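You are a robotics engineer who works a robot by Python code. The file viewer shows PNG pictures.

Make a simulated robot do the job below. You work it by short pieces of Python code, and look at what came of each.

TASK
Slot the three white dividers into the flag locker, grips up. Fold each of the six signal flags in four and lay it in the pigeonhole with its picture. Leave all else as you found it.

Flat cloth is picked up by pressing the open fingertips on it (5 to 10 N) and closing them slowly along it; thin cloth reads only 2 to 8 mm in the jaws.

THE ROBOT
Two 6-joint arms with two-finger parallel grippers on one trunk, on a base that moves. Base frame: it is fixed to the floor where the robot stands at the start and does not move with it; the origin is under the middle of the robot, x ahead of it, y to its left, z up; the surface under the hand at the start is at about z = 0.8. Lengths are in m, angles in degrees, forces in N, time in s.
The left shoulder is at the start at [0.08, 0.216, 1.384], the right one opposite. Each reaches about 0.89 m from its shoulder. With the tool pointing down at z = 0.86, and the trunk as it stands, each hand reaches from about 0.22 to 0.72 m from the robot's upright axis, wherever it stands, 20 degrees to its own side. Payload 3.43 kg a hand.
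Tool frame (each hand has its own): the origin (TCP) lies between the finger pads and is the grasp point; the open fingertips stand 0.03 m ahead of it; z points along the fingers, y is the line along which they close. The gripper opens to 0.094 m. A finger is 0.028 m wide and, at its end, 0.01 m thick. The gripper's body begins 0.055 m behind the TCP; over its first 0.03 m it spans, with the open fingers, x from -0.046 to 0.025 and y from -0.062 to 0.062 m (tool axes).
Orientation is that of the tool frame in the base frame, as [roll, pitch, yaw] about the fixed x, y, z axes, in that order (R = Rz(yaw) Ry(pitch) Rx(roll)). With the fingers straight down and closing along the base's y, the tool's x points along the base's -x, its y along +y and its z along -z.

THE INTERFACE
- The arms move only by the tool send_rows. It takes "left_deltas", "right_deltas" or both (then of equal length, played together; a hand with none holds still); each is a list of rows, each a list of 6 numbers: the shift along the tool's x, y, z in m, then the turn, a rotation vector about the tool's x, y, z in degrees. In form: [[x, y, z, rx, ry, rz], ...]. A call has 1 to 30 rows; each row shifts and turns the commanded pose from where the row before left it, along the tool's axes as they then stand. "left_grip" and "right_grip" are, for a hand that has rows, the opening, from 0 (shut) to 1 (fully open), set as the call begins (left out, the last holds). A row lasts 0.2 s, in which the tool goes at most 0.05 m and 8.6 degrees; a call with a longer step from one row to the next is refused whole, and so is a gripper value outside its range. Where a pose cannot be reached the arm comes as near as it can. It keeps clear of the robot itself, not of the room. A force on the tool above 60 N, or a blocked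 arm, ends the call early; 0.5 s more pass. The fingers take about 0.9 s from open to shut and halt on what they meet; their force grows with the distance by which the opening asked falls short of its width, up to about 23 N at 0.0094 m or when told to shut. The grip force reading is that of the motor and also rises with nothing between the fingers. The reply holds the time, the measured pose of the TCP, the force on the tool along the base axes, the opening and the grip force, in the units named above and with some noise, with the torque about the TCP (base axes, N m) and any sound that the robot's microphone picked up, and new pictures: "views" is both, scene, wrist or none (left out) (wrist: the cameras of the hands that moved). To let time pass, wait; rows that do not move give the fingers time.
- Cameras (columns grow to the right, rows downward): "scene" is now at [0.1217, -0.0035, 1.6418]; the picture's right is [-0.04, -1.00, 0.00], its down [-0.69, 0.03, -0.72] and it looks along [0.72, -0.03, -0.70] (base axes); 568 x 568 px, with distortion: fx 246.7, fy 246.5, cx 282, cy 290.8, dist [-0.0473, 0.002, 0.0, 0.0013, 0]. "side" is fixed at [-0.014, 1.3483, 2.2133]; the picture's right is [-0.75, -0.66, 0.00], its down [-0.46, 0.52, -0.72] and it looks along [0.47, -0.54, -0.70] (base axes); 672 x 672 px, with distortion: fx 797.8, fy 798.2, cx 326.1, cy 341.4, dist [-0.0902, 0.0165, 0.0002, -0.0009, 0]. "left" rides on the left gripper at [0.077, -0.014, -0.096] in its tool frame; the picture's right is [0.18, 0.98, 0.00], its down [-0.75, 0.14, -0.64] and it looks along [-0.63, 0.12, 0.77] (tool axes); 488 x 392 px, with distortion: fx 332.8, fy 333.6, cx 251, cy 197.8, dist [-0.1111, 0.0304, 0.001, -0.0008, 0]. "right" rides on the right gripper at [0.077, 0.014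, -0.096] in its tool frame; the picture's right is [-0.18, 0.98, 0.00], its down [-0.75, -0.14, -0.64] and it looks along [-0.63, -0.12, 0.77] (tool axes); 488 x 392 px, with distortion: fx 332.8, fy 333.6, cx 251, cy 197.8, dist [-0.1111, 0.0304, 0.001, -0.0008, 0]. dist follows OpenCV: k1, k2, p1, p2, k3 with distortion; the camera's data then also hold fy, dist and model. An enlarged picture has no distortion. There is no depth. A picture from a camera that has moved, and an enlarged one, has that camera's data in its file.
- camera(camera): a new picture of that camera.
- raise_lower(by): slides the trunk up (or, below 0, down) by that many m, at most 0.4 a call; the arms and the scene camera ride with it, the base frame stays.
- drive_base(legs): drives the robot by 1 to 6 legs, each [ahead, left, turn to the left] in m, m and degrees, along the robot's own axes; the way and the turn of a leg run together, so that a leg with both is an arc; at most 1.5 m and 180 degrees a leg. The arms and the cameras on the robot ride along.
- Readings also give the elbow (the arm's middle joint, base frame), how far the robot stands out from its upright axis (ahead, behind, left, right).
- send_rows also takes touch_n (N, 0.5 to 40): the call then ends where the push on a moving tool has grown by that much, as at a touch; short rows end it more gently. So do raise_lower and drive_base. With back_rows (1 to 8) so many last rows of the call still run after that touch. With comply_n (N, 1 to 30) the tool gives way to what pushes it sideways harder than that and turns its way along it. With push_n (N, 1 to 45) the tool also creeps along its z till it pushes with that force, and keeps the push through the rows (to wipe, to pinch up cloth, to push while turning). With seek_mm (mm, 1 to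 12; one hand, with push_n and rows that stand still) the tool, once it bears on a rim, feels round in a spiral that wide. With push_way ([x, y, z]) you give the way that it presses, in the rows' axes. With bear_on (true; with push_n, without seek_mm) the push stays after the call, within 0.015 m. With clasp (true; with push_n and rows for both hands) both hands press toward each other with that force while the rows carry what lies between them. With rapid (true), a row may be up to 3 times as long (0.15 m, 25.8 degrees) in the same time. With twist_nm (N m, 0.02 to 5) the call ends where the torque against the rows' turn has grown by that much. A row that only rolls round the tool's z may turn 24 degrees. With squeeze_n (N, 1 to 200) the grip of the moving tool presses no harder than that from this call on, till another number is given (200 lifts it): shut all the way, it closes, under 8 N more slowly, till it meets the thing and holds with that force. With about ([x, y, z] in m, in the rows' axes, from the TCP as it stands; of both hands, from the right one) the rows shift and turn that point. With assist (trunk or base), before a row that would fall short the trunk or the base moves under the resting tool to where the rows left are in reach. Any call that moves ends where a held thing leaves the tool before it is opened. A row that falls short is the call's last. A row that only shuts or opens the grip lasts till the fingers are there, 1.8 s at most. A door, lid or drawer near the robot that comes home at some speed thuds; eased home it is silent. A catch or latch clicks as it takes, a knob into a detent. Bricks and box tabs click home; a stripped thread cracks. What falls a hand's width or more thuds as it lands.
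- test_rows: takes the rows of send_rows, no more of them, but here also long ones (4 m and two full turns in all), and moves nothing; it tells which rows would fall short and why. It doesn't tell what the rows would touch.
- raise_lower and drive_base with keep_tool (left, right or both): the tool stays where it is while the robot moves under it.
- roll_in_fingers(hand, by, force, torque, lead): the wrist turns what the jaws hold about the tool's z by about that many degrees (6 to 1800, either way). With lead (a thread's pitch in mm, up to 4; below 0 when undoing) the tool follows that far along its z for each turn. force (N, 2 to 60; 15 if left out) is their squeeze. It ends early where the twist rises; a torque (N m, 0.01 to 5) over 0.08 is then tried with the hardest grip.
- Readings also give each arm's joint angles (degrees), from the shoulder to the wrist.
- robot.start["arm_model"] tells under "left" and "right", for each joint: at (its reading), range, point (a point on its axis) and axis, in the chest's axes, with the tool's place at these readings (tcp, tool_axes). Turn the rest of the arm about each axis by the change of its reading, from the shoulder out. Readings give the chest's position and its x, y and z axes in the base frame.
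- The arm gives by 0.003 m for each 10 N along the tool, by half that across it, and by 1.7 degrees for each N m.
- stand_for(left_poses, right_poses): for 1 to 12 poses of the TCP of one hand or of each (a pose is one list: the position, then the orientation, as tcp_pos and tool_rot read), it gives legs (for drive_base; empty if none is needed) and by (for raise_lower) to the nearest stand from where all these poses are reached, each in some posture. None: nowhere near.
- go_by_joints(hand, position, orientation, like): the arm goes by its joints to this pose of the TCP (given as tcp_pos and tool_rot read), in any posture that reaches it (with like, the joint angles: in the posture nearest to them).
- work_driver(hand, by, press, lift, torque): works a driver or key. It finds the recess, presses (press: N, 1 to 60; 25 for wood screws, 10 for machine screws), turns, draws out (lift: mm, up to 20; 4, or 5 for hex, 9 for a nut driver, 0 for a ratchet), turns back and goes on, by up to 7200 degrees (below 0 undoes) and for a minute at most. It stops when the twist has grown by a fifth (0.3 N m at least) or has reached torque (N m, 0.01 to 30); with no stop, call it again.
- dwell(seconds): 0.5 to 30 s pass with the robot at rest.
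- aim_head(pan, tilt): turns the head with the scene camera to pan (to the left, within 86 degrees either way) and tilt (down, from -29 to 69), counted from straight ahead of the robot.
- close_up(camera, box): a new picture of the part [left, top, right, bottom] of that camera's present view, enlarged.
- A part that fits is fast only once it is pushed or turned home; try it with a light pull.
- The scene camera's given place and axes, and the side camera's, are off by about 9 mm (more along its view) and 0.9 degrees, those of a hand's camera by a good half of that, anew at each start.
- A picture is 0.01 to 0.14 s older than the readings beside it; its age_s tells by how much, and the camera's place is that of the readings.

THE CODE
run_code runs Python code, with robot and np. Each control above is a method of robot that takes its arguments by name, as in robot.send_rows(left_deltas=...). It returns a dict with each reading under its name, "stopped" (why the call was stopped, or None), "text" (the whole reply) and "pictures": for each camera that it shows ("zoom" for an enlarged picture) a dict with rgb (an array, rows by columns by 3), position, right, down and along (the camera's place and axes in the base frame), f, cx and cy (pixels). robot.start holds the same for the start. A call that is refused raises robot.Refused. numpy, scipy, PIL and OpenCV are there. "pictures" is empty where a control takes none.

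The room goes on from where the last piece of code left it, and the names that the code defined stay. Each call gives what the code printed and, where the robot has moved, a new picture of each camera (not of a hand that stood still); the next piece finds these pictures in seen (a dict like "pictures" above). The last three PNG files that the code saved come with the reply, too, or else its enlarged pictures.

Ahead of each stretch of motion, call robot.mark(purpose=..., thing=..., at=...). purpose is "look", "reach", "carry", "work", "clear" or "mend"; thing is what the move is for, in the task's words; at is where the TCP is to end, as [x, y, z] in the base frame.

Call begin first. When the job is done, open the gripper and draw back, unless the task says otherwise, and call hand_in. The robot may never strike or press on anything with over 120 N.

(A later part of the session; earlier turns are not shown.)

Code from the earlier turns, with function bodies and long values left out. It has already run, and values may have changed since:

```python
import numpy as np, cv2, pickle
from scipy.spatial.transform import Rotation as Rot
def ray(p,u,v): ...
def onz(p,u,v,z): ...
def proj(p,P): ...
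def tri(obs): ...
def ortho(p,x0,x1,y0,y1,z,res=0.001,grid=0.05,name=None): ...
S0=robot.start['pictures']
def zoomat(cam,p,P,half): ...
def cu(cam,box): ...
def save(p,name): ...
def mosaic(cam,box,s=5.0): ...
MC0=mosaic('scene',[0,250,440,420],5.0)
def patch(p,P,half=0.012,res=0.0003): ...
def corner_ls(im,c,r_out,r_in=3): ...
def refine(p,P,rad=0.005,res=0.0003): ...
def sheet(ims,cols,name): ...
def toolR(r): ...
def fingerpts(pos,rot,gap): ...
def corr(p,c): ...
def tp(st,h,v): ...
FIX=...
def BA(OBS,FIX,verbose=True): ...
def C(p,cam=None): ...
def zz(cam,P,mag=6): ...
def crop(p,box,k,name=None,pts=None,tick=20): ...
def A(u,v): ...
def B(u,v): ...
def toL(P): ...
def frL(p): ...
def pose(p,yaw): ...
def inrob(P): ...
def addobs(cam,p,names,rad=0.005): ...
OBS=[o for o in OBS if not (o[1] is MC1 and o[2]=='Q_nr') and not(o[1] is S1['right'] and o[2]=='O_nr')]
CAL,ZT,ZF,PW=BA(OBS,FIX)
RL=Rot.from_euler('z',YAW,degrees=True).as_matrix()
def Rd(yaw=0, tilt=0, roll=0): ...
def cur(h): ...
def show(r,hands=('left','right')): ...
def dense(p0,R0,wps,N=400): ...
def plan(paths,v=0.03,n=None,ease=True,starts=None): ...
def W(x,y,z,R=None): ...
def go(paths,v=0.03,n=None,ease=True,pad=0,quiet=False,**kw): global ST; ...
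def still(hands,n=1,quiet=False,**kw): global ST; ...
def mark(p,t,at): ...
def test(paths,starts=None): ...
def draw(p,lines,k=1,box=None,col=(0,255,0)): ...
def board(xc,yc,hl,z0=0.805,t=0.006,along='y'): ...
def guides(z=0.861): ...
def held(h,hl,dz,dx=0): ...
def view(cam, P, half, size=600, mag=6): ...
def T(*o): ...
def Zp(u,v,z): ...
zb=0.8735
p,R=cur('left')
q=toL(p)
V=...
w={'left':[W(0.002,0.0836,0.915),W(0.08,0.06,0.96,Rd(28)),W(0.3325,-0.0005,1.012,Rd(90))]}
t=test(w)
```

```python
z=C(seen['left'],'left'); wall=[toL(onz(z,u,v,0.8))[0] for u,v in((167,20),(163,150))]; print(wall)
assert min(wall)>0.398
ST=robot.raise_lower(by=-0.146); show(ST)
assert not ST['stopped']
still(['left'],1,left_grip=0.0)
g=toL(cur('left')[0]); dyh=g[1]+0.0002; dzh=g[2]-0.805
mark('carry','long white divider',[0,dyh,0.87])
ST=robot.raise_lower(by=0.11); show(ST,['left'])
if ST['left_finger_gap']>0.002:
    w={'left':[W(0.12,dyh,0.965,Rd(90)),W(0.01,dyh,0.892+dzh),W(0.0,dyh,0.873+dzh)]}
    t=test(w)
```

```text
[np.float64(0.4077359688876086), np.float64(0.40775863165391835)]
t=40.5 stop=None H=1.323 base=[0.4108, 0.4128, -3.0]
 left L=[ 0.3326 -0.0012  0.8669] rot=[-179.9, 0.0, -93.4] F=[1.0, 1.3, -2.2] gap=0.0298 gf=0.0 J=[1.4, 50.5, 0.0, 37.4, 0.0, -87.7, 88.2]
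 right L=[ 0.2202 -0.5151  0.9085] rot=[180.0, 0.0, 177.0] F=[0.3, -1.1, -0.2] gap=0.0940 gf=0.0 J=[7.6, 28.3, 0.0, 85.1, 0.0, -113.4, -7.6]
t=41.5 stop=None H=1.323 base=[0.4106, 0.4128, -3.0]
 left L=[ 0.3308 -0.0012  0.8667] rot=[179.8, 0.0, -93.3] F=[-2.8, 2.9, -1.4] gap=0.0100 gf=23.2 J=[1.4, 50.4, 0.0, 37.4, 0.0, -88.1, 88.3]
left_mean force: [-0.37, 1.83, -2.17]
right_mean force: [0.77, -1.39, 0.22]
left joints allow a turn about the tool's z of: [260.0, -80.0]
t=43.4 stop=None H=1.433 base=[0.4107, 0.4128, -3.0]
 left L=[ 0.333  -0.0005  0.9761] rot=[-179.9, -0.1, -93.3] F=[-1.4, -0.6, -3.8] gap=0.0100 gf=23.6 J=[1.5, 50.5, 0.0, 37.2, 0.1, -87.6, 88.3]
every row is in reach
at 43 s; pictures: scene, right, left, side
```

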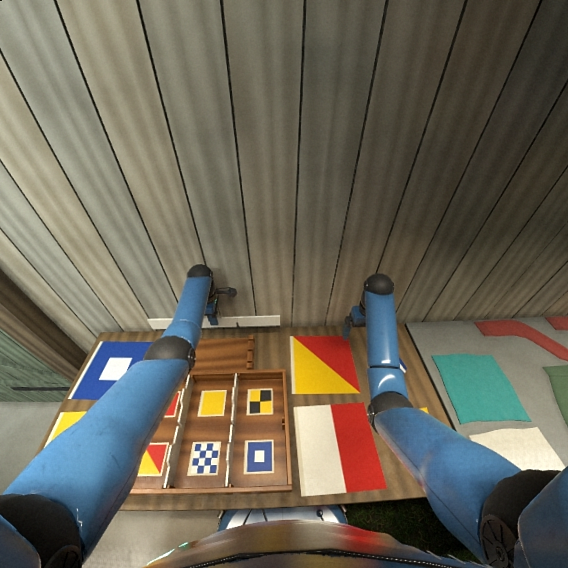

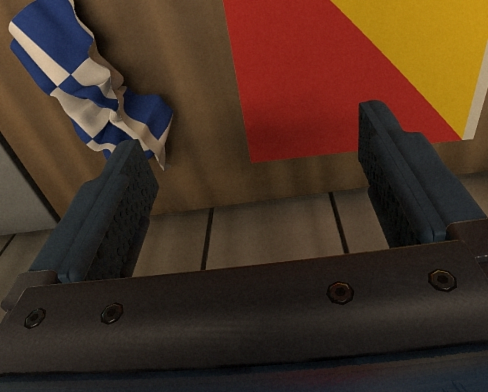

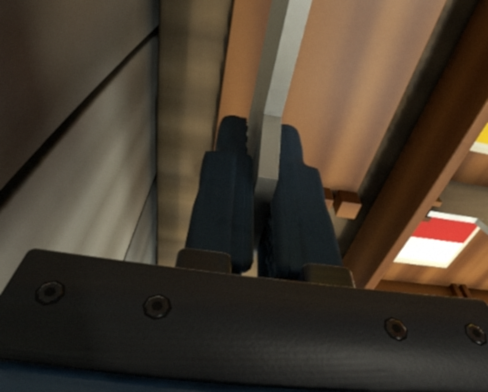

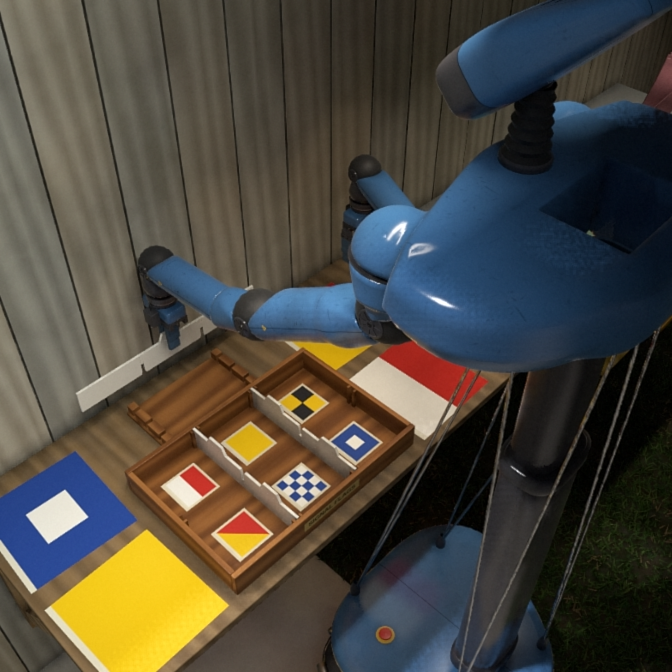

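```python
go(w,v=0.036)
V=[view(c,frL(P),0.04) for c,P in(('scene',[0,-0.245,0.885]),('scene',[0,0.245,0.885]),('side',[0,-0.245,0.885]),('side',[0,0.245,0.885]))]
sheet([v['rgb'] for v in V],2,'a.png')
```

```text
t=46.2 stop=None H=1.433 base=[0.4108, 0.4128, -3.0]
 left L=[-0.0011 -0.0021  0.9347] rot=[-179.9, -0.1, -93.3] F=[1.1, 1.3, -0.3] gap=0.0100 gf=23.3 J=[3.0, -10.0, 0.0, 119.3, 0.1, -109.2, 86.8]
left joints allow a turn about the tool's z of: [260.0, -80.0]
at 46 s; pictures: scene, left, side, a.png
```

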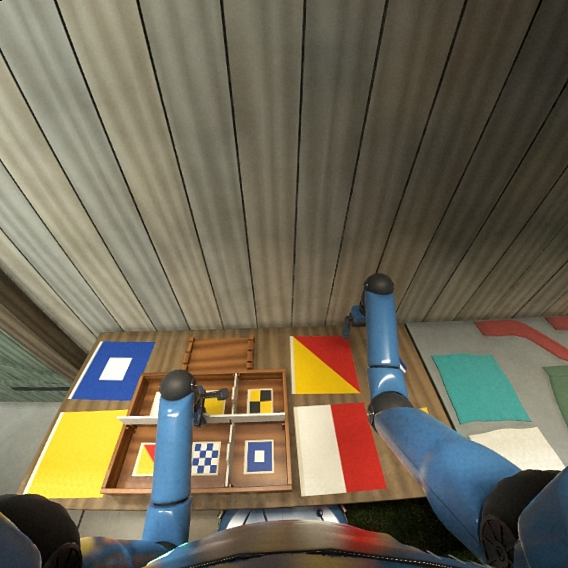

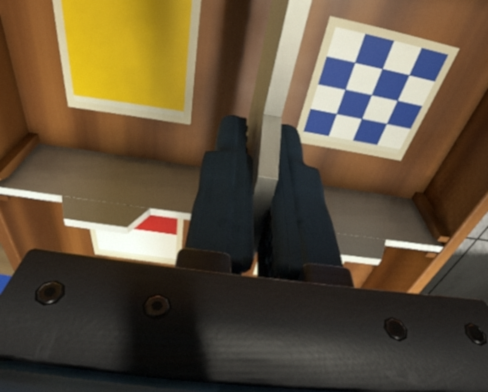

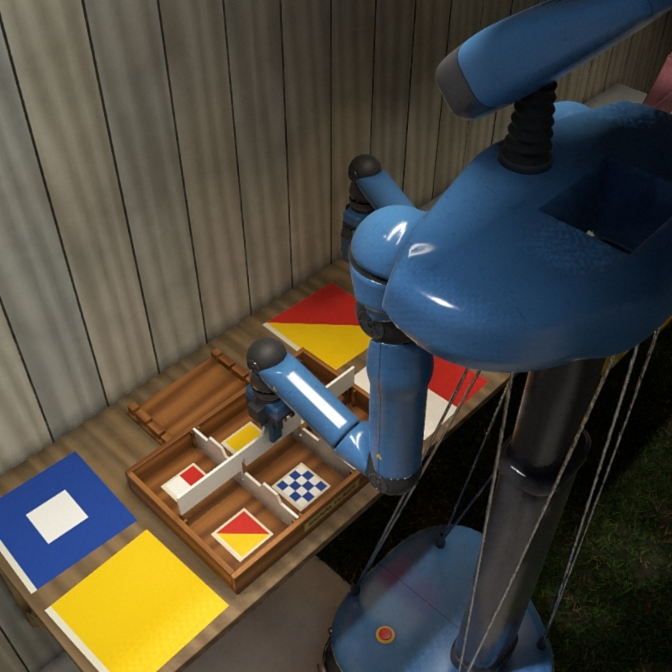

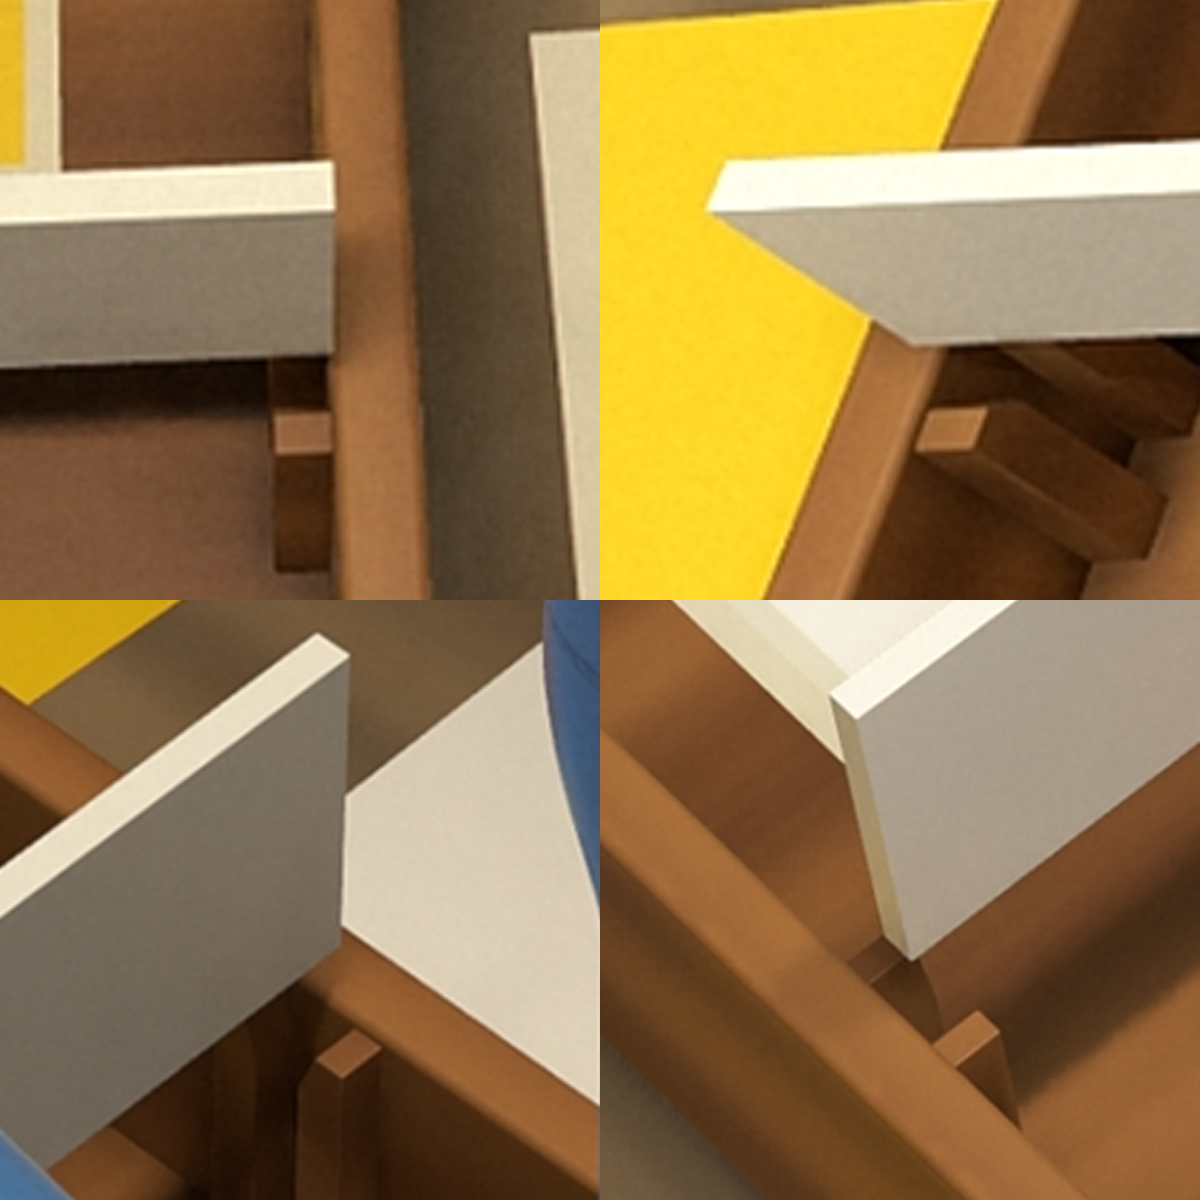

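```python
print('R bottom front',T((333,354),(340,945)),'R top front',T((334,210),(349,657)))
print('L bottom front',T((912,345),(912,962)),'L top front',T((706,211),(856,720)))
print('R guide',T((275,453),(342,1079)),T((275,411),(317,1060)),T((331,452),(381,1048)))
print('L guide',T((974,448),(1000,1033)),T((988,407),(978,1011)))
print('rim',Zp(336,500,0.864),Zp(880,500,0.864))
```

```text
R bottom front (array([-0.0039, -0.2492,  0.8758]), [0.0002, 0.0002]) R top front (array([-0.0039, -0.249 ,  0.9313]), [0.0, 0.0])
L bottom front (array([-0.0027,  0.2468,  0.8753]), [0.0001, 0.0001]) L top front (array([-0.0028,  0.2468,  0.9309]), [0.0, 0.0])
R guide (array([-0.0118, -0.2412,  0.8618]), [0.0001, 0.0001]) (array([-0.0067, -0.2415,  0.8615]), [0.0002, 0.0002]) (array([-0.012 , -0.2487,  0.8622]), [0.0, 0.0])
L guide (array([-0.0117,  0.2411,  0.8617]), [0.0, 0.0]) (array([-0.0069,  0.2411,  0.8619]), [0.0001, 0.0001])
rim [-0.0185 -0.249   0.864 ] [-0.0182  0.2497  0.864 ]
at 46 s; pictures: none, as the robot has not moved
```

```python
p,R=cur('left'); q=toL(p); R2=Rot.from_euler('z',0.14,degrees=True).as_matrix()@R
go({'left':[W(q[0]+0.0006,q[1]+0.0013,0.927,R2),W(q[0]+0.0006,q[1]+0.0013,0.864)]},v=0.006,ease=False,touch_n=9)
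V=[view(c,frL(P),0.045) for c,P in(('scene',[0,-0.24,0.86]),('scene',[0,0.24,0.86]),('side',[0,0.0845,0.86]),('side',[0,0.24,0.86]))]
sheet([v['rgb'] for v in V],2,'a.png')
```

```text
t=49.4 stop=None H=1.433 base=[0.4107, 0.4128, -3.0]
 left L=[-0.     -0.0005  0.8675] rot=[-179.8, 0.0, -92.9] F=[-1.8, 2.1, 5.2] gap=0.0100 gf=22.6 J=[3.3, -10.9, 0.0, 107.9, 0.0, -96.8, 86.8]
left joints allow a turn about the tool's z of: [260.0, -80.0]
at 49 s; pictures: scene, left, side, a.png
```

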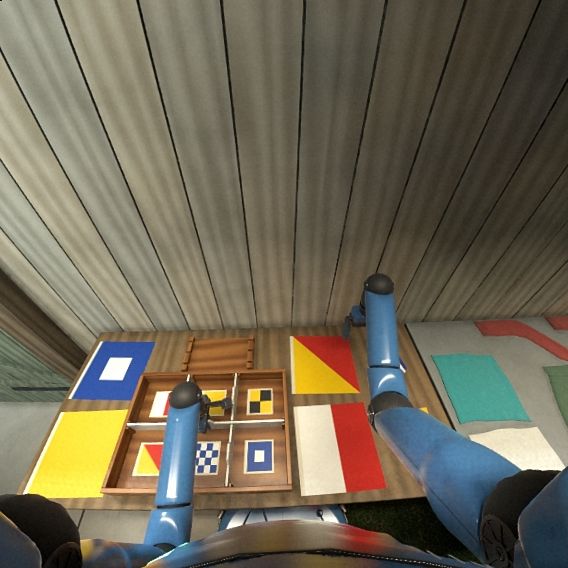

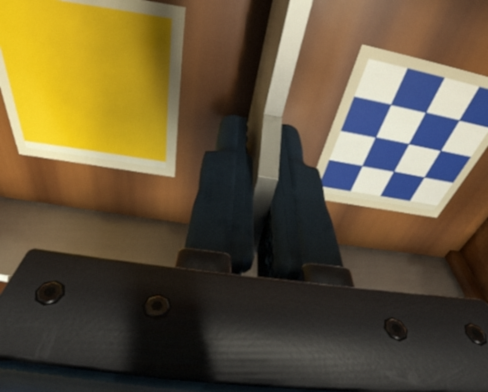

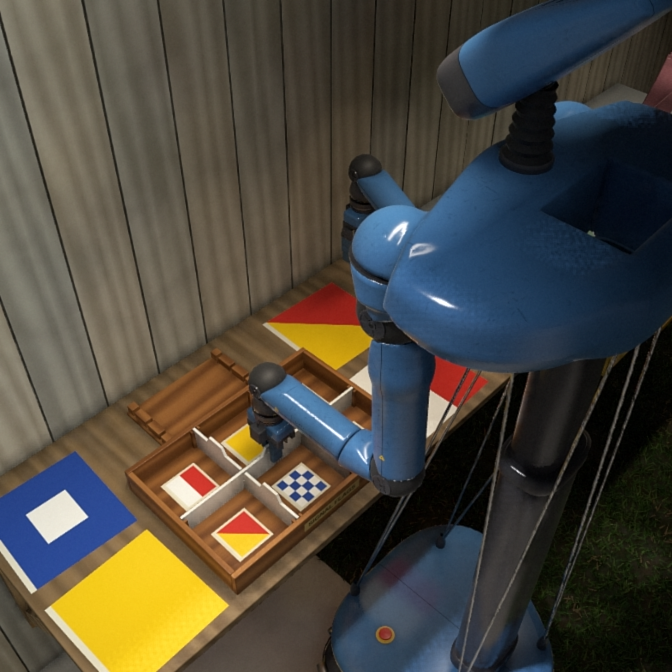

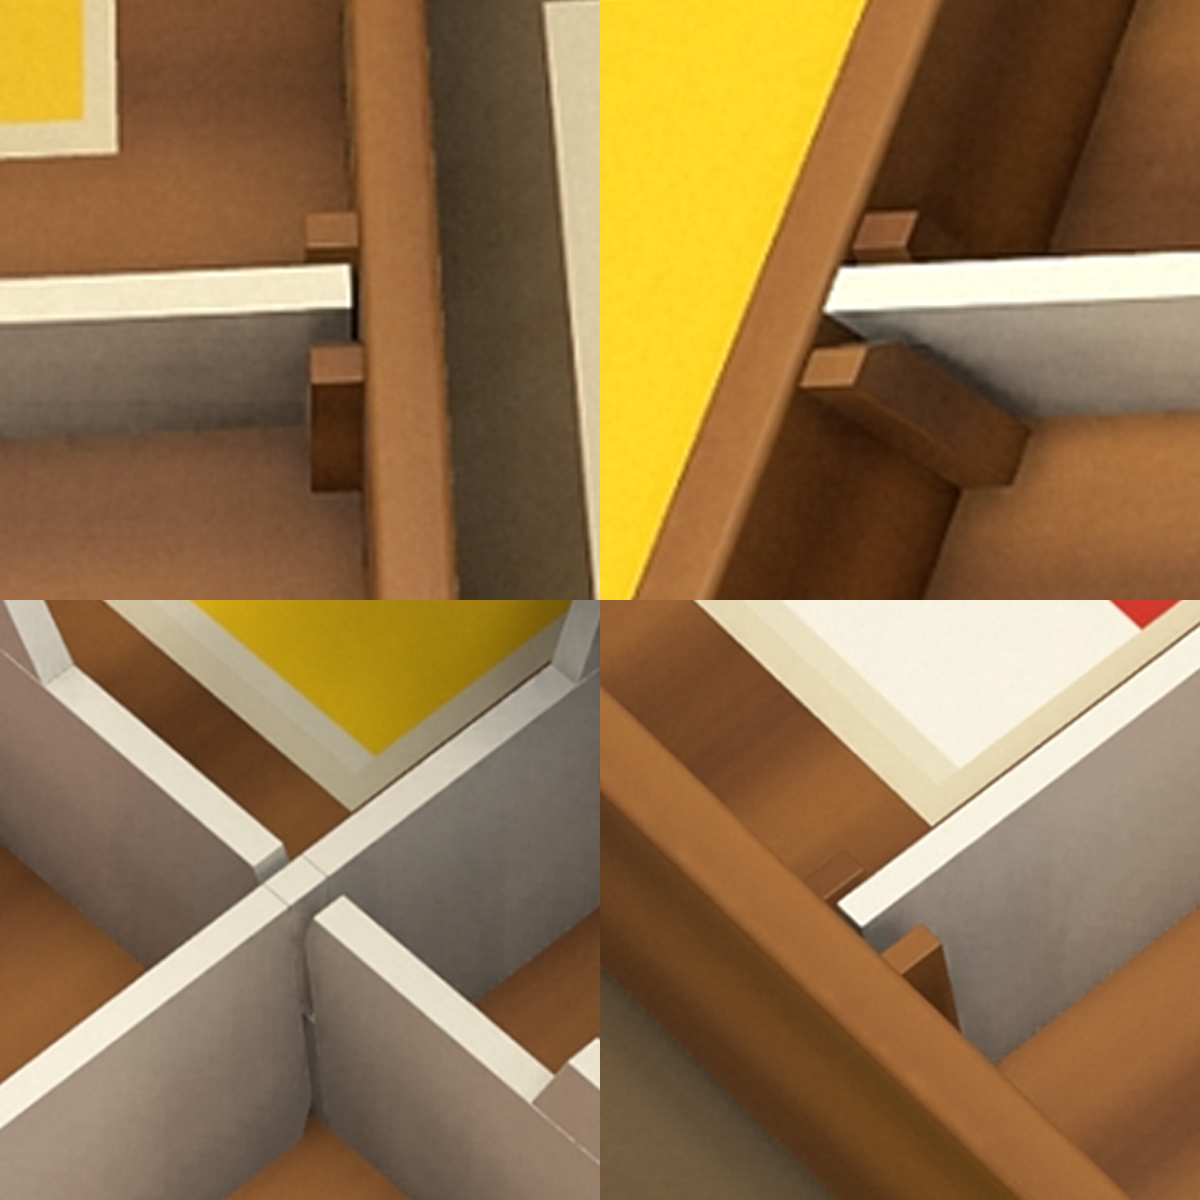

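```python
for k in PW:
    if k[0] in 'OHQP': print(k,toL(PW[k]))
sd=C(seen['side'],'side'); o,d=ray(sd,31,611); o=toL(o); d=RL.T@d
print('leg crossing',[o+d*(x-o[0])/d[0] for x in(0.05,0.1,0.15)])
def orthoL(p,x0,x1,y0,y1,z=0.8,res=0.001,grid=0.05,name=None):
    q=dict(p); q['position']=toL(p['position'])
    for k in('right','down','along'): q[k]=RL.T@np.array(p[k])
    return ortho(q,x0,x1,y0,y1,z,res,grid,name)
orthoL(C(MC0),-0.25,0.45,-0.9,-0.2,0.8,0.0007,0.05,'o1.png')
save(cu('right',[0,0,220,176]),'a.png')
z=cu('scene',[215,300,330,415]);
im=S0['scene']['rgb'].astype(float); save((np.clip((im[350:520,180:420]/255)**0.45*1.3,0,1)*255).astype(np.uint8).repeat(3,0).repeat(3,1),'b.png')
```

```text
H_fm [ 0.065  -0.4129  0.7996]
H_fr [ 0.0669 -0.5326  0.7995]
H_nl [-0.1873 -0.2871  0.7996]
H_nm [-0.185  -0.4172  0.7995]
H_nr [-0.1828 -0.537   0.7995]
O_fr [ 0.3505 -0.5392  0.7995]
O_nr [ 0.1007 -0.5302  0.7996]
P_fr [0.3504 0.2859 0.7996]
P_nl [0.1097 0.5443 0.7996]
P_s1 [0.2794 0.4558 0.7995]
P_s2 [0.2759 0.3602 0.7995]
P_s3 [0.1804 0.3636 0.7996]
P_s4 [0.1837 0.4592 0.7996]
Q_fl [0.061  0.5444 0.7996]
Q_nr [-0.1805  0.2856  0.7995]
leg crossing [array([0.05  , 0.5673, 0.8426]), array([0.1   , 0.5612, 0.7654]), array([0.15  , 0.5551, 0.6882])]
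at 49 s; pictures: o1.png, a.png, b.png
```

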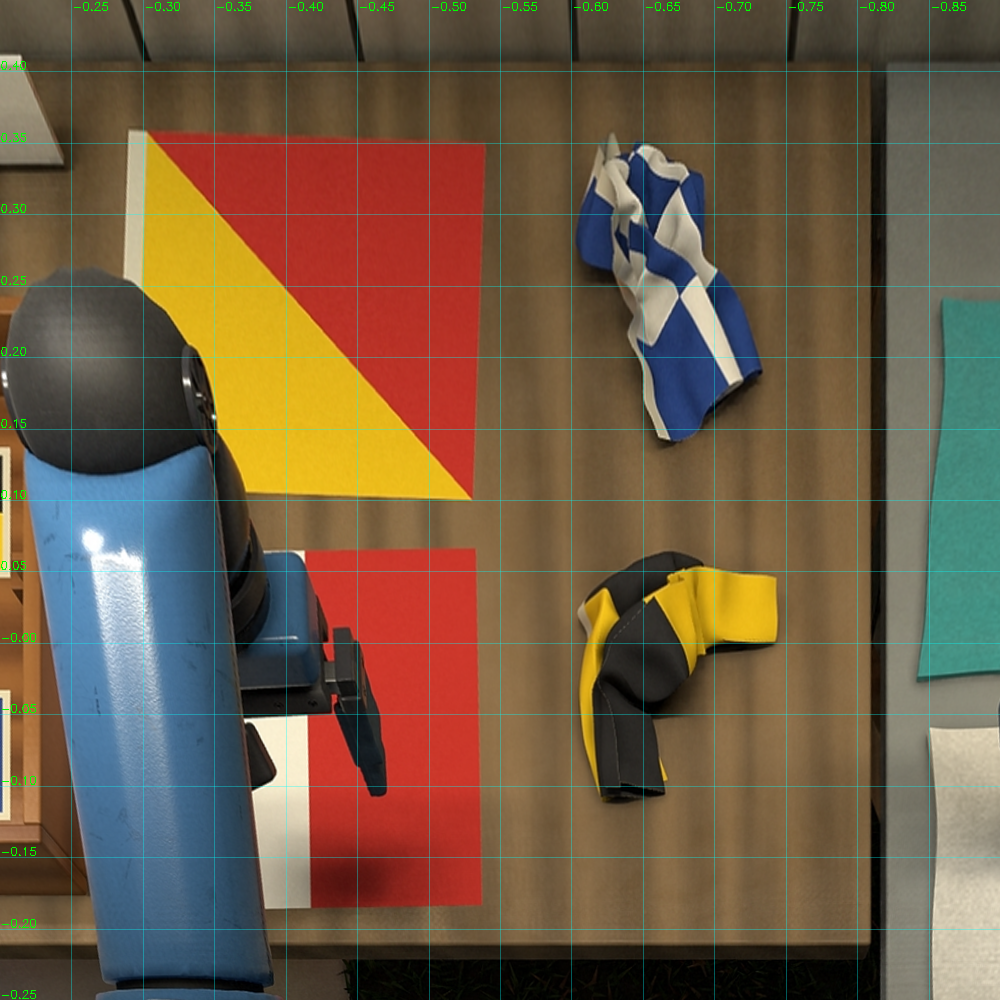

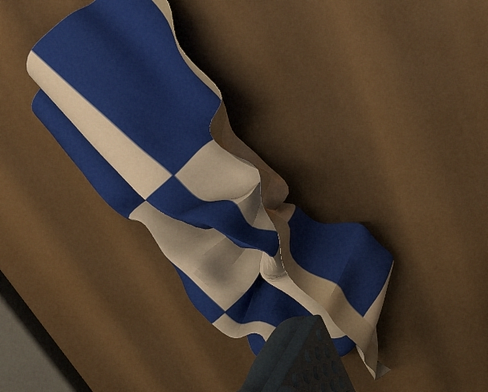

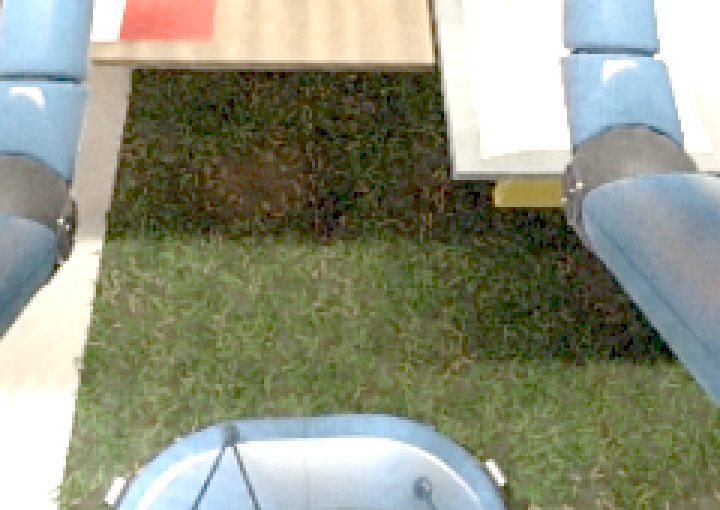

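```python
mark('clear','long white divider',[0,0,0.93])
still(['left'],1,quiet=True,left_grip=0.6)
OC=np.array([0.2301,-0.4098]); OY=-2.06
def dirs(a): a=np.radians(a); return np.array([np.cos(a),np.sin(a)]),np.array([-np.sin(a),np.cos(a)])
ex,ey=dirs(OY); pl=OC+0.10*ey; pr=OC-0.10*ey
mark('reach','red and yellow signal flag',[pl[0],pl[1],0.83])
w={'left':[W(0,-0.0005,0.915),W(0.08,-0.045,0.935),W(pl[0],pl[1]+0.178,0.92,Rd(90+OY))],
   'right':[W(0.221,-0.514,1.0,Rd(12)),W(0.223,-0.512,0.97,Rd(40)),W(pr[0],pr[1],0.92,Rd(90+OY))]}
t=test(w)
if 'short' not in t['text']:
    go(w,v=0.045,right_grip=0.6)
    ST=robot.drive_base(legs=[[0,-0.178,0]],keep_tool='right'); show(ST)
```

```text
every row is in reach
t=54.3 stop=None H=1.433 base=[0.4107, 0.4128, -3.0]
 left L=[ 0.2336 -0.1309  0.9163] rot=[179.9, 0.0, -94.8] F=[0.7, 2.3, -1.2] gap=0.0568 gf=0.0 J=[-12.4, 30.0, 0.0, 63.7, 0.0, -93.8, 100.7]
 right L=[ 0.2266 -0.51    0.9198] rot=[179.9, 0.1, -95.2] F=[2.1, -1.4, -0.2] gap=0.0560 gf=0.0 J=[7.0, 26.8, 0.0, 69.6, 0.1, -96.5, -94.8]
left joints allow a turn about the tool's z of: [270.0, -70.0]
right joints allow a turn about the tool's z of: [260.0, -70.0]
t=58.7 stop=None H=1.433 base=[0.401, 0.2302, -3.0]
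 left L=[ 0.234  -0.3102  0.9163] rot=[180.0, 0.0, -94.8] F=[0.2, 0.8, -2.7] gap=0.0568 gf=0.0 J=[-12.4, 30.0, 0.0, 63.8, 0.0, -93.7, 100.7]
 right L=[ 0.2264 -0.5108  0.92  ] rot=[179.9, 0.1, -95.3] F=[1.8, -0.2, -1.0] gap=0.0560 gf=0.0 J=[-12.7, 28.5, 0.0, 66.9, 0.1, -95.4, -75.0]
at 59 s; pictures: scene, right, left, side
```

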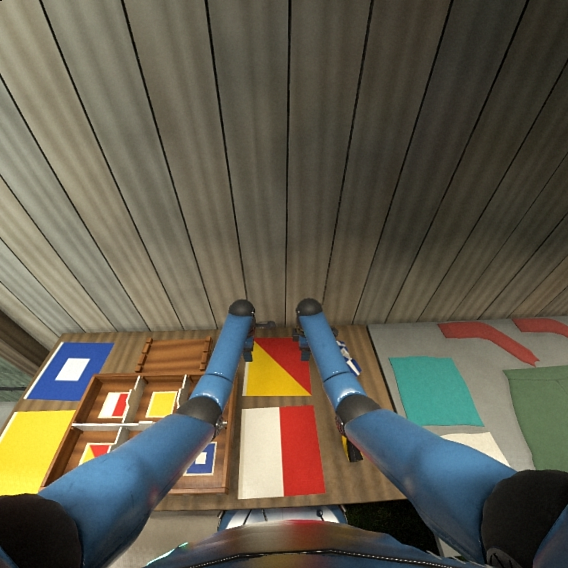

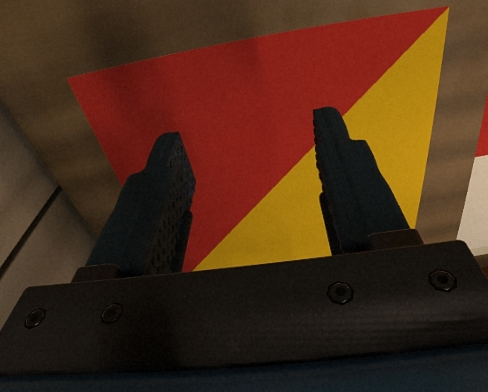

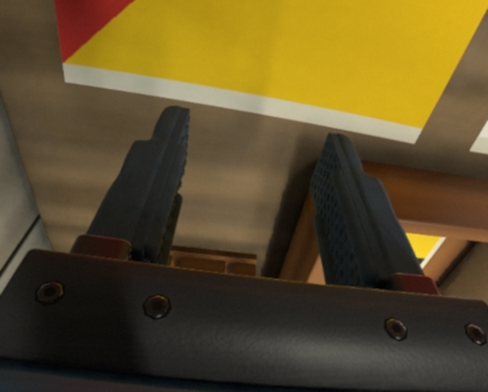

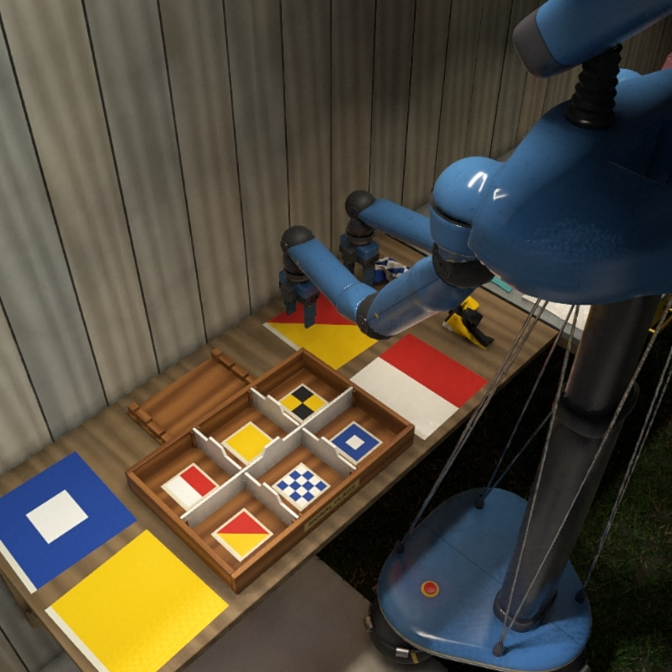

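```python
TH=[]
S2=dict(seen)
addobs('right',S2['right'],['O_nr','O_fr'],0.007)
zl=C(S2['left'],'left'); print('O left corners',toL(onz(zl,66,82,0.8)),toL(onz(zl,415,143,0.8)))
CAL,ZT,ZF,PW=BA(OBS,FIX)
ST=robot.raise_lower(by=-0.035)
go({'left':[W(pl[0],pl[1],0.835,Rd(90+OY))],'right':[W(pr[0],pr[1],0.835,Rd(90+OY))]},v=0.02)
still(['left','right'],5,push_n=7)
sheet(TH,2,'a.png')
```

```text
right O_nr [-0.9744 -4.9713]
right O_fr [-1.496 -0.9  ]
O left corners [ 0.3562 -0.2886  0.8   ] [ 0.1066 -0.281   0.8   ]
side [-0.0033 -0.0003  0.0136] [ 0.1667 -0.2562  0.0368]
scene [-0.0026  0.0045 -0.0013] [-1.07    0.1524  0.2305]
left [-0.0017 -0.0003  0.005 ] [-0.2709 -0.2793 -0.1566]
right [-0.0024 -0.      0.0027] [ 0.2179  0.1112 -0.0991]
zt,zf [0.7982 0.8073] cost 20.87637532975206
[('right', 'O_fr', array([1.4, 0.2])), ('right', 'O_nr', array([-0.1,  1.8]))]
[-0.5826  0.0193 -0.4681  0.4651 -0.0255  0.1766 -0.2571  0.2897 -2.2074
 -0.0095 -0.3175 -0.3766]
t=61.0 stop=None H=1.398 base=[0.401, 0.2302, -3.0]
 left L=[ 0.2341 -0.3104  0.8345] rot=[179.9, 0.0, -95.3] F=[1.6, 1.8, -0.4] gap=0.0568 gf=0.1 J=[-12.4, 31.4, 0.0, 52.9, 0.0, -84.4, 100.2]
 right L=[ 0.2273 -0.51    0.8344] rot=[179.9, 0.1, -95.3] F=[1.8, -0.4, 3.0] gap=0.0560 gf=0.1 J=[-12.8, 29.9, 0.0, 55.5, 0.1, -85.4, -74.9]
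left joints allow a turn about the tool's z of: [270.0, -70.0]
right joints allow a turn about the tool's z of: [240.0, -90.0]
t=62.5 stop=None H=1.398 base=[0.401, 0.2302, -3.0]
 left L=[ 0.234  -0.3104  0.8309] rot=[-180.0, 0.0, -95.3] F=[-0.5, 1.0, 5.9] gap=0.0568 gf=0.1 J=[-12.4, 31.7, 0.0, 51.6, 0.0, -83.5, 100.1]
 right L=[ 0.2267 -0.5093  0.831 ] rot=[180.0, 0.1, -95.3] F=[2.4, 0.4, 5.0] gap=0.0560 gf=0.0 J=[-12.9, 30.1, 0.0, 54.4, 0.1, -84.6, -74.8]
left_mean force: [-0.56, 1.38, 4.77]
right_mean force: [1.91, 0.25, 3.59]
left joints allow a turn about the tool's z of: [270.0, -70.0]
right joints allow a turn about the tool's z of: [240.0, -90.0]
at 62 s; pictures: scene, right, left, side, a.png
```

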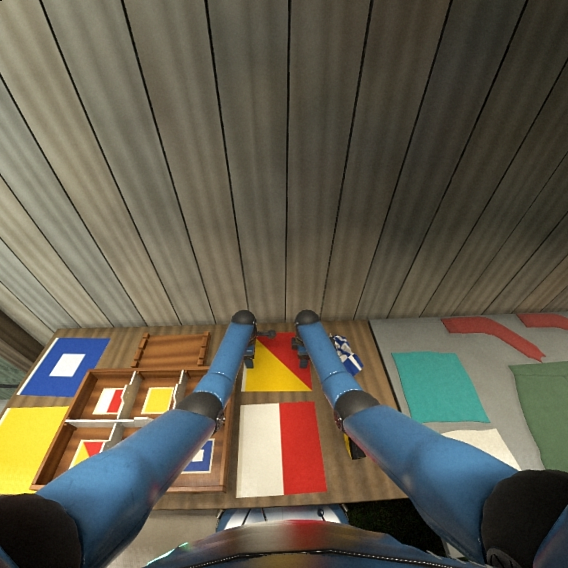

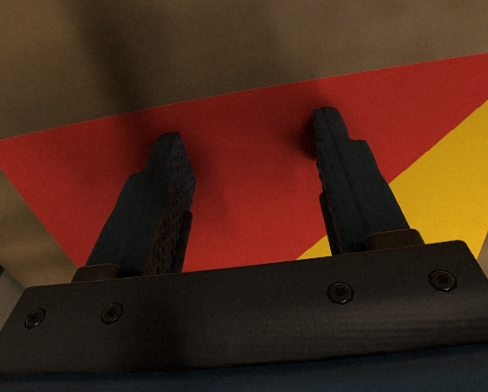

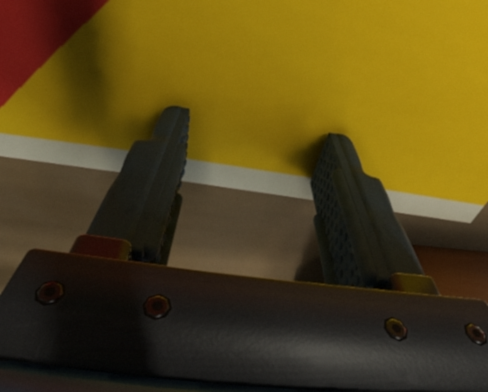

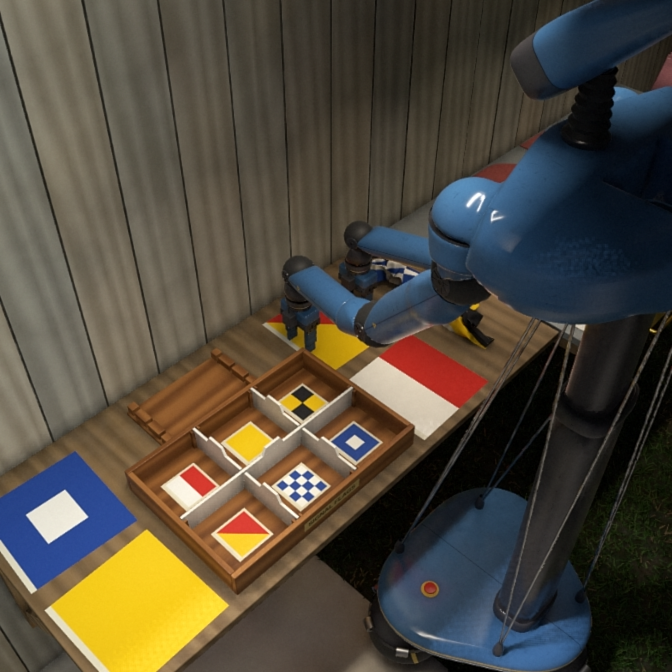

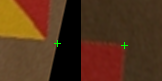

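```python
OBS=[o for o in OBS if not(o[1] is S2['right'] and o[2]=='O_nr')]
OBS.append(('right',S2['right'],'O_nr',np.array([448.5,7.0])))
CAL,ZT,ZF,PW=BA(OBS,FIX)
mark('work','red and yellow signal flag',[0.11,-0.41,0.835])
still(['left','right'],8,push_n=7,left_grip=0.0,right_grip=0.0,squeeze_n=7.5)
```

```text
side [-0.0037 -0.0002  0.0118] [ 0.1668 -0.2606  0.0428]
scene [-0.0038  0.0042 -0.0023] [-1.0668  0.1525  0.236 ]
left [-0.0006  0.0001  0.0042] [-0.2901 -0.2563 -0.1396]
right [-0.0005  0.0005  0.0004] [ 0.2317  0.0957 -0.5282]
zt,zf [0.7991 0.8082] cost 8.42439363536258
[]
[-0.3013 -0.1829 -0.2442  0.3105  0.0079  0.1755 -0.2692  0.3239 -0.7656
  0.1274  0.6734 -0.2545]
t=68.2 stop=None H=1.398 base=[0.401, 0.2302, -3.0]
 left L=[ 0.2333 -0.3104  0.8309] rot=[-179.7, -0.1, -95.3] F=[-2.2, 1.1, 7.0] gap=0.0020 gf=9.7 J=[-12.4, 31.6, 0.0, 51.8, 0.0, -83.2, 100.1]
 right L=[ 0.2263 -0.5091  0.8309] rot=[-179.8, 0.1, -95.3] F=[0.9, -0.8, 6.9] gap=0.0020 gf=8.1 J=[-12.9, 30.1, 0.0, 54.4, 0.0, -84.3, -74.8]
left_mean force: [-2.21, 1.09, 6.96]
right_mean force: [0.8, -0.88, 6.89]
left joints allow a turn about the tool's z of: [270.0, -70.0]
right joints allow a turn about the tool's z of: [240.0, -90.0]
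at 68 s; pictures: scene, right, left, side
```

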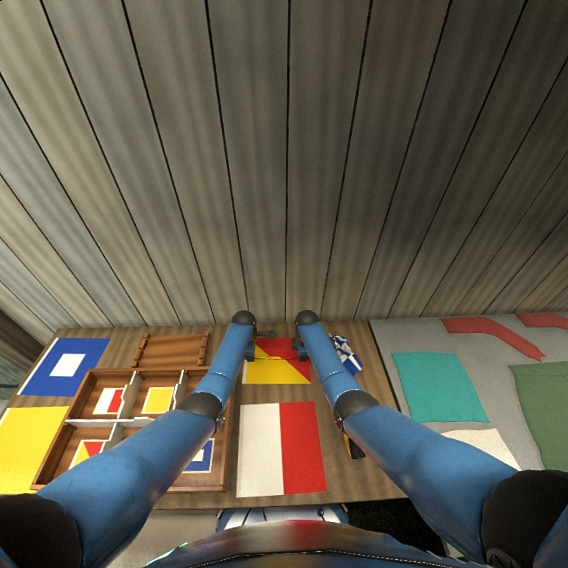

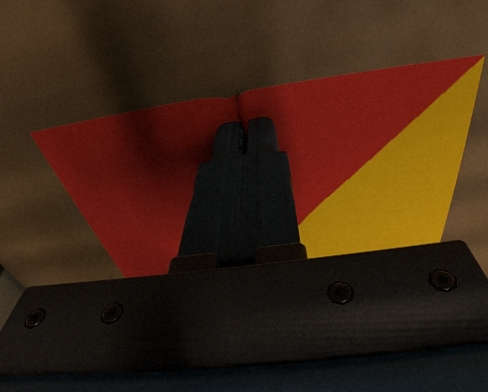

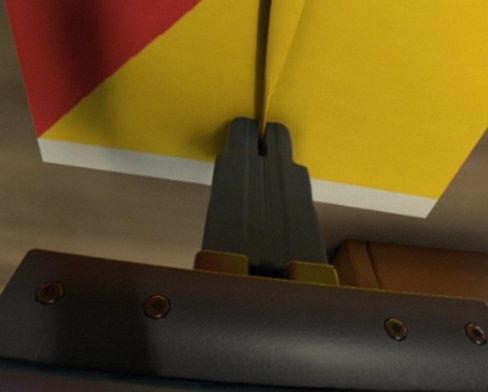

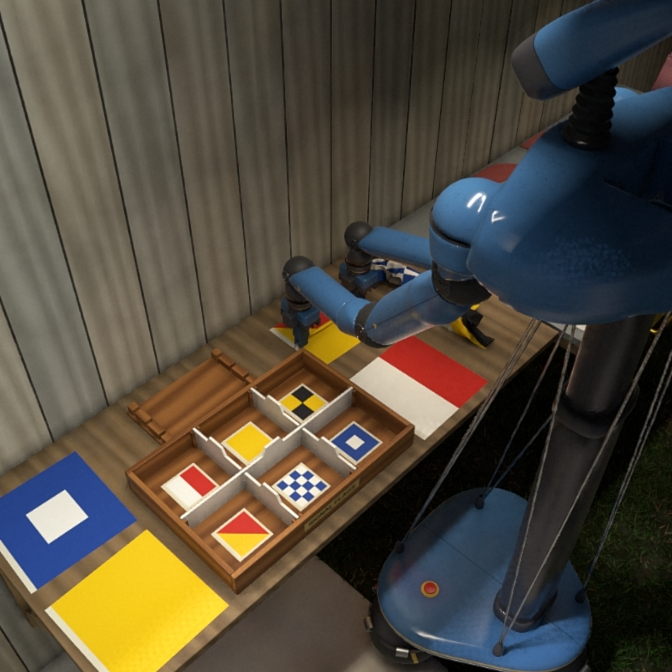

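```python
zl=C(seen['left'],'left'); zr=C(seen['right'],'right')
print('corners',toL(onz(zl,43,162,0.8)),toL(onz(zl,426,217,0.8)),toL(onz(zr,31,131,0.8)),toL(onz(zr,484,56,0.8)))
a=toL(cur('left')[0]); b=toL(cur('right')[0])
w={'left':[W(a[0]+0.005,a[1],0.94)],'right':[W(b[0]+0.005,b[1],0.94)]}
t=test(w)
if 'short' not in t['text']: go(w,v=0.014,left_grip=0.0,right_grip=0.0,squeeze_n=200)
save(view('side',frL([0.23,-0.41,0.87]),0.17,800,4),'a.png')
save(view('scene',frL([0.23,-0.41,0.87]),0.17,800,5),'b.png')
```

```text
corners [ 0.3301 -0.2871  0.8   ] [ 0.1363 -0.2815  0.8   ] [ 0.3224 -0.5394  0.8   ] [ 0.1299 -0.5319  0.8   ]
every row is in reach
t=70.4 stop=None H=1.398 base=[0.401, 0.2302, -3.0]
 left L=[ 0.2395 -0.3103  0.9358] rot=[-179.8, -0.1, -95.3] F=[-0.7, 1.8, -2.4] gap=0.0020 gf=9.4 J=[-12.3, 31.2, 0.0, 71.6, 0.1, -102.6, 100.0]
 right L=[ 0.2314 -0.5087  0.9361] rot=[-179.8, 0.1, -95.3] F=[0.1, -1.1, -0.9] gap=0.0020 gf=7.9 J=[-12.9, 29.8, 0.0, 73.9, 0.0, -103.5, -74.9]
left joints allow a turn about the tool's z of: [270.0, -70.0]
right joints allow a turn about the tool's z of: [240.0, -90.0]
at 71 s; pictures: scene, right, left, side, a.png, b.png
```

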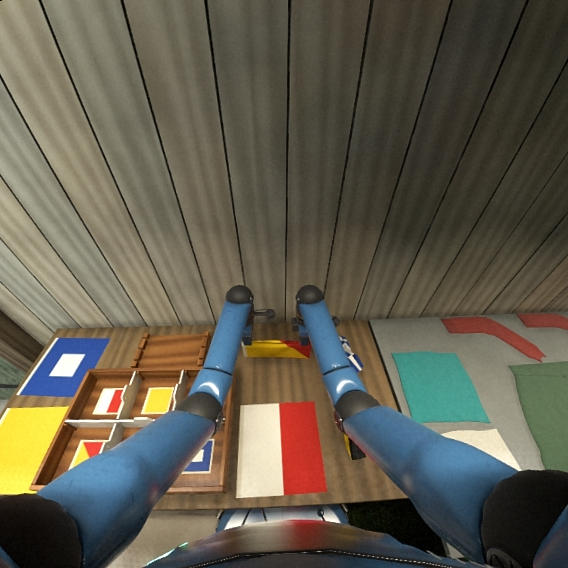

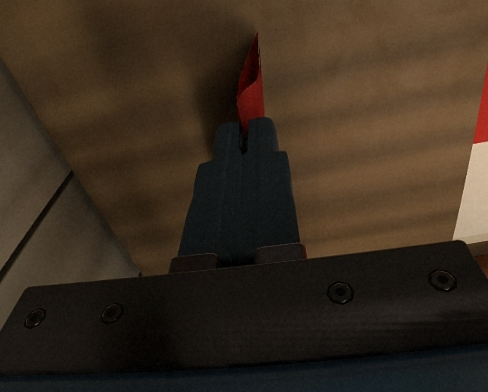

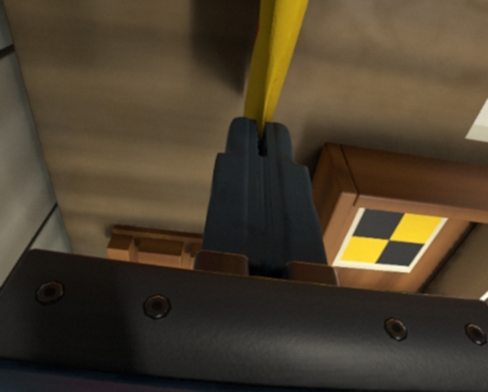

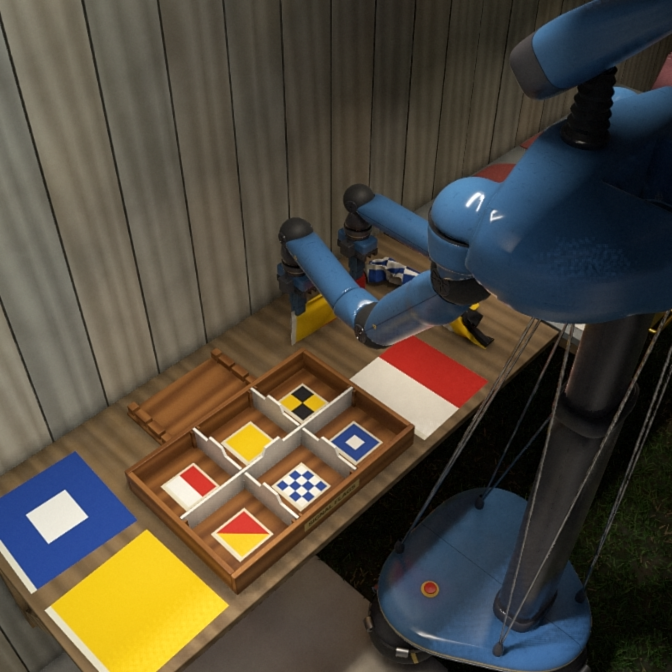

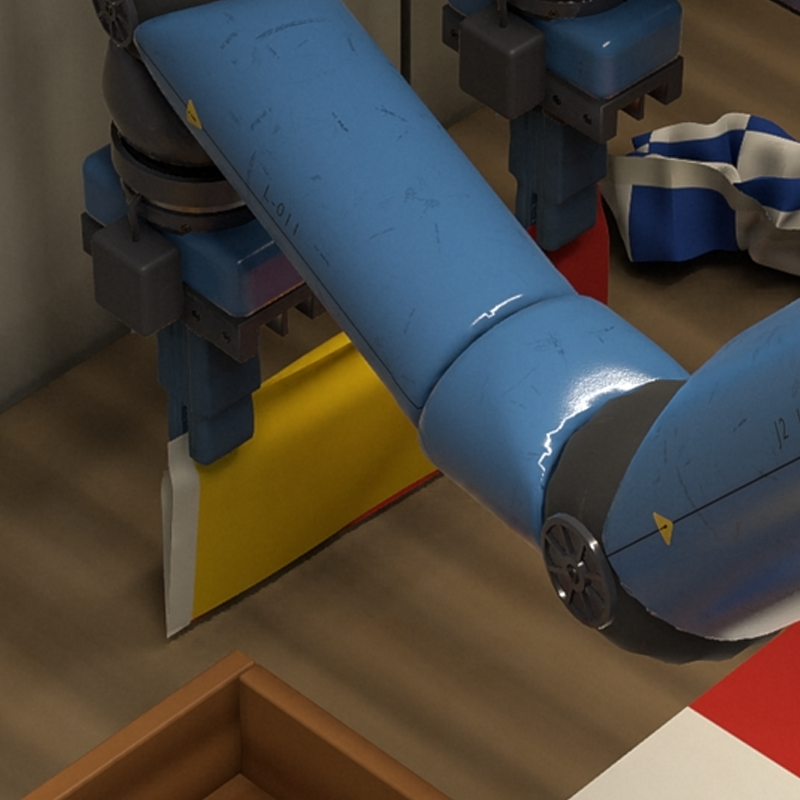

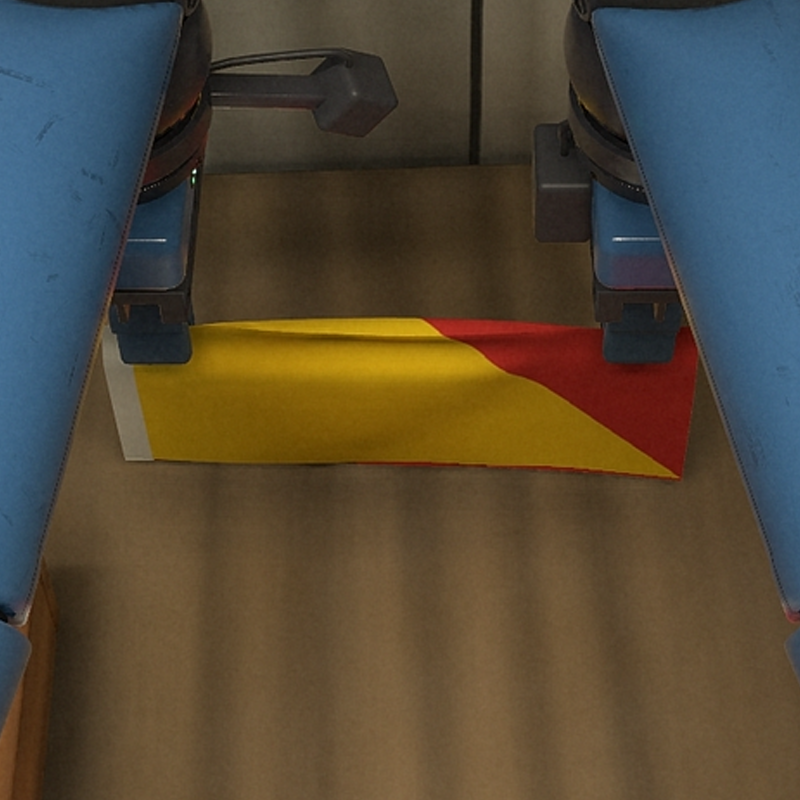

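```python
def lean(R,d,t):
    # fingers lean by t degrees so that they point toward horizontal direction d (locker frame)
    d=np.array([d[0],d[1],0.]); d/=np.linalg.norm(d); ax=RL@np.cross([0,0,-1.],d)
    return Rot.from_rotvec(ax*np.radians(t)).as_matrix()@R
def TW(x,y,z,R): return (frL([x,y,z])-0.03*R[:,2],R)
def tip(h): p,R=cur(h); return toL(p+0.03*R[:,2])
def laypath(t0,R0,d,side=0.0,prof=((0.02,0.893,8),(0.058,0.862,20),(0.094,0.829,33),(0.112,0.812,40))):
    d=np.array(d,float); n=np.array([-d[1],d[0]]); out=[]
    for i,(s,z,t) in enumerate(prof):
        q=t0[:2]+d*s+n*side*min(1,(i+1)/1.5); out.append(TW(q[0],q[1],z,lean(R0,-d,t)))
    return out
w={h:laypath(tip(h),Rd(90+OY),-ex,side=0.012) for h in('left','right')}
print([toL(x[0]) for x in w['left']])
t=test(w)
if 'short' not in t['text']: go(w,v=0.017)
save(view('side',frL([0.17,-0.41,0.83]),0.17,800,4),'a.png')
save(view('scene',frL([0.17,-0.41,0.83]),0.17,800,5),'b.png')
```

```text
[array([ 0.2152, -0.3174,  0.9227]), array([ 0.171 , -0.3199,  0.8902]), array([ 0.1289, -0.3183,  0.8542]), array([ 0.108 , -0.3176,  0.835 ])]
every row is in reach
t=74.2 stop=None H=1.398 base=[0.401, 0.2302, -3.0]
 left L=[ 0.1076 -0.3181  0.8348] rot=[-140.2, 0.0, -95.0] F=[0.4, 2.1, 0.3] gap=0.0020 gf=9.1 J=[-24.1, -10.5, 0.0, 99.5, -17.6, -52.7, 118.2]
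 right L=[ 0.1001 -0.5169  0.8353] rot=[-140.2, 0.0, -95.0] F=[2.3, -0.5, -0.9] gap=0.0020 gf=8.1 J=[-24.3, -11.7, 0.0, 100.8, -20.6, -54.1, -56.8]
left joints allow a turn about the tool's z of: [290.0, -50.0]
right joints allow a turn about the tool's z of: [230.0, -110.0]
at 75 s; pictures: scene, right, left, side, a.png, b.png
```

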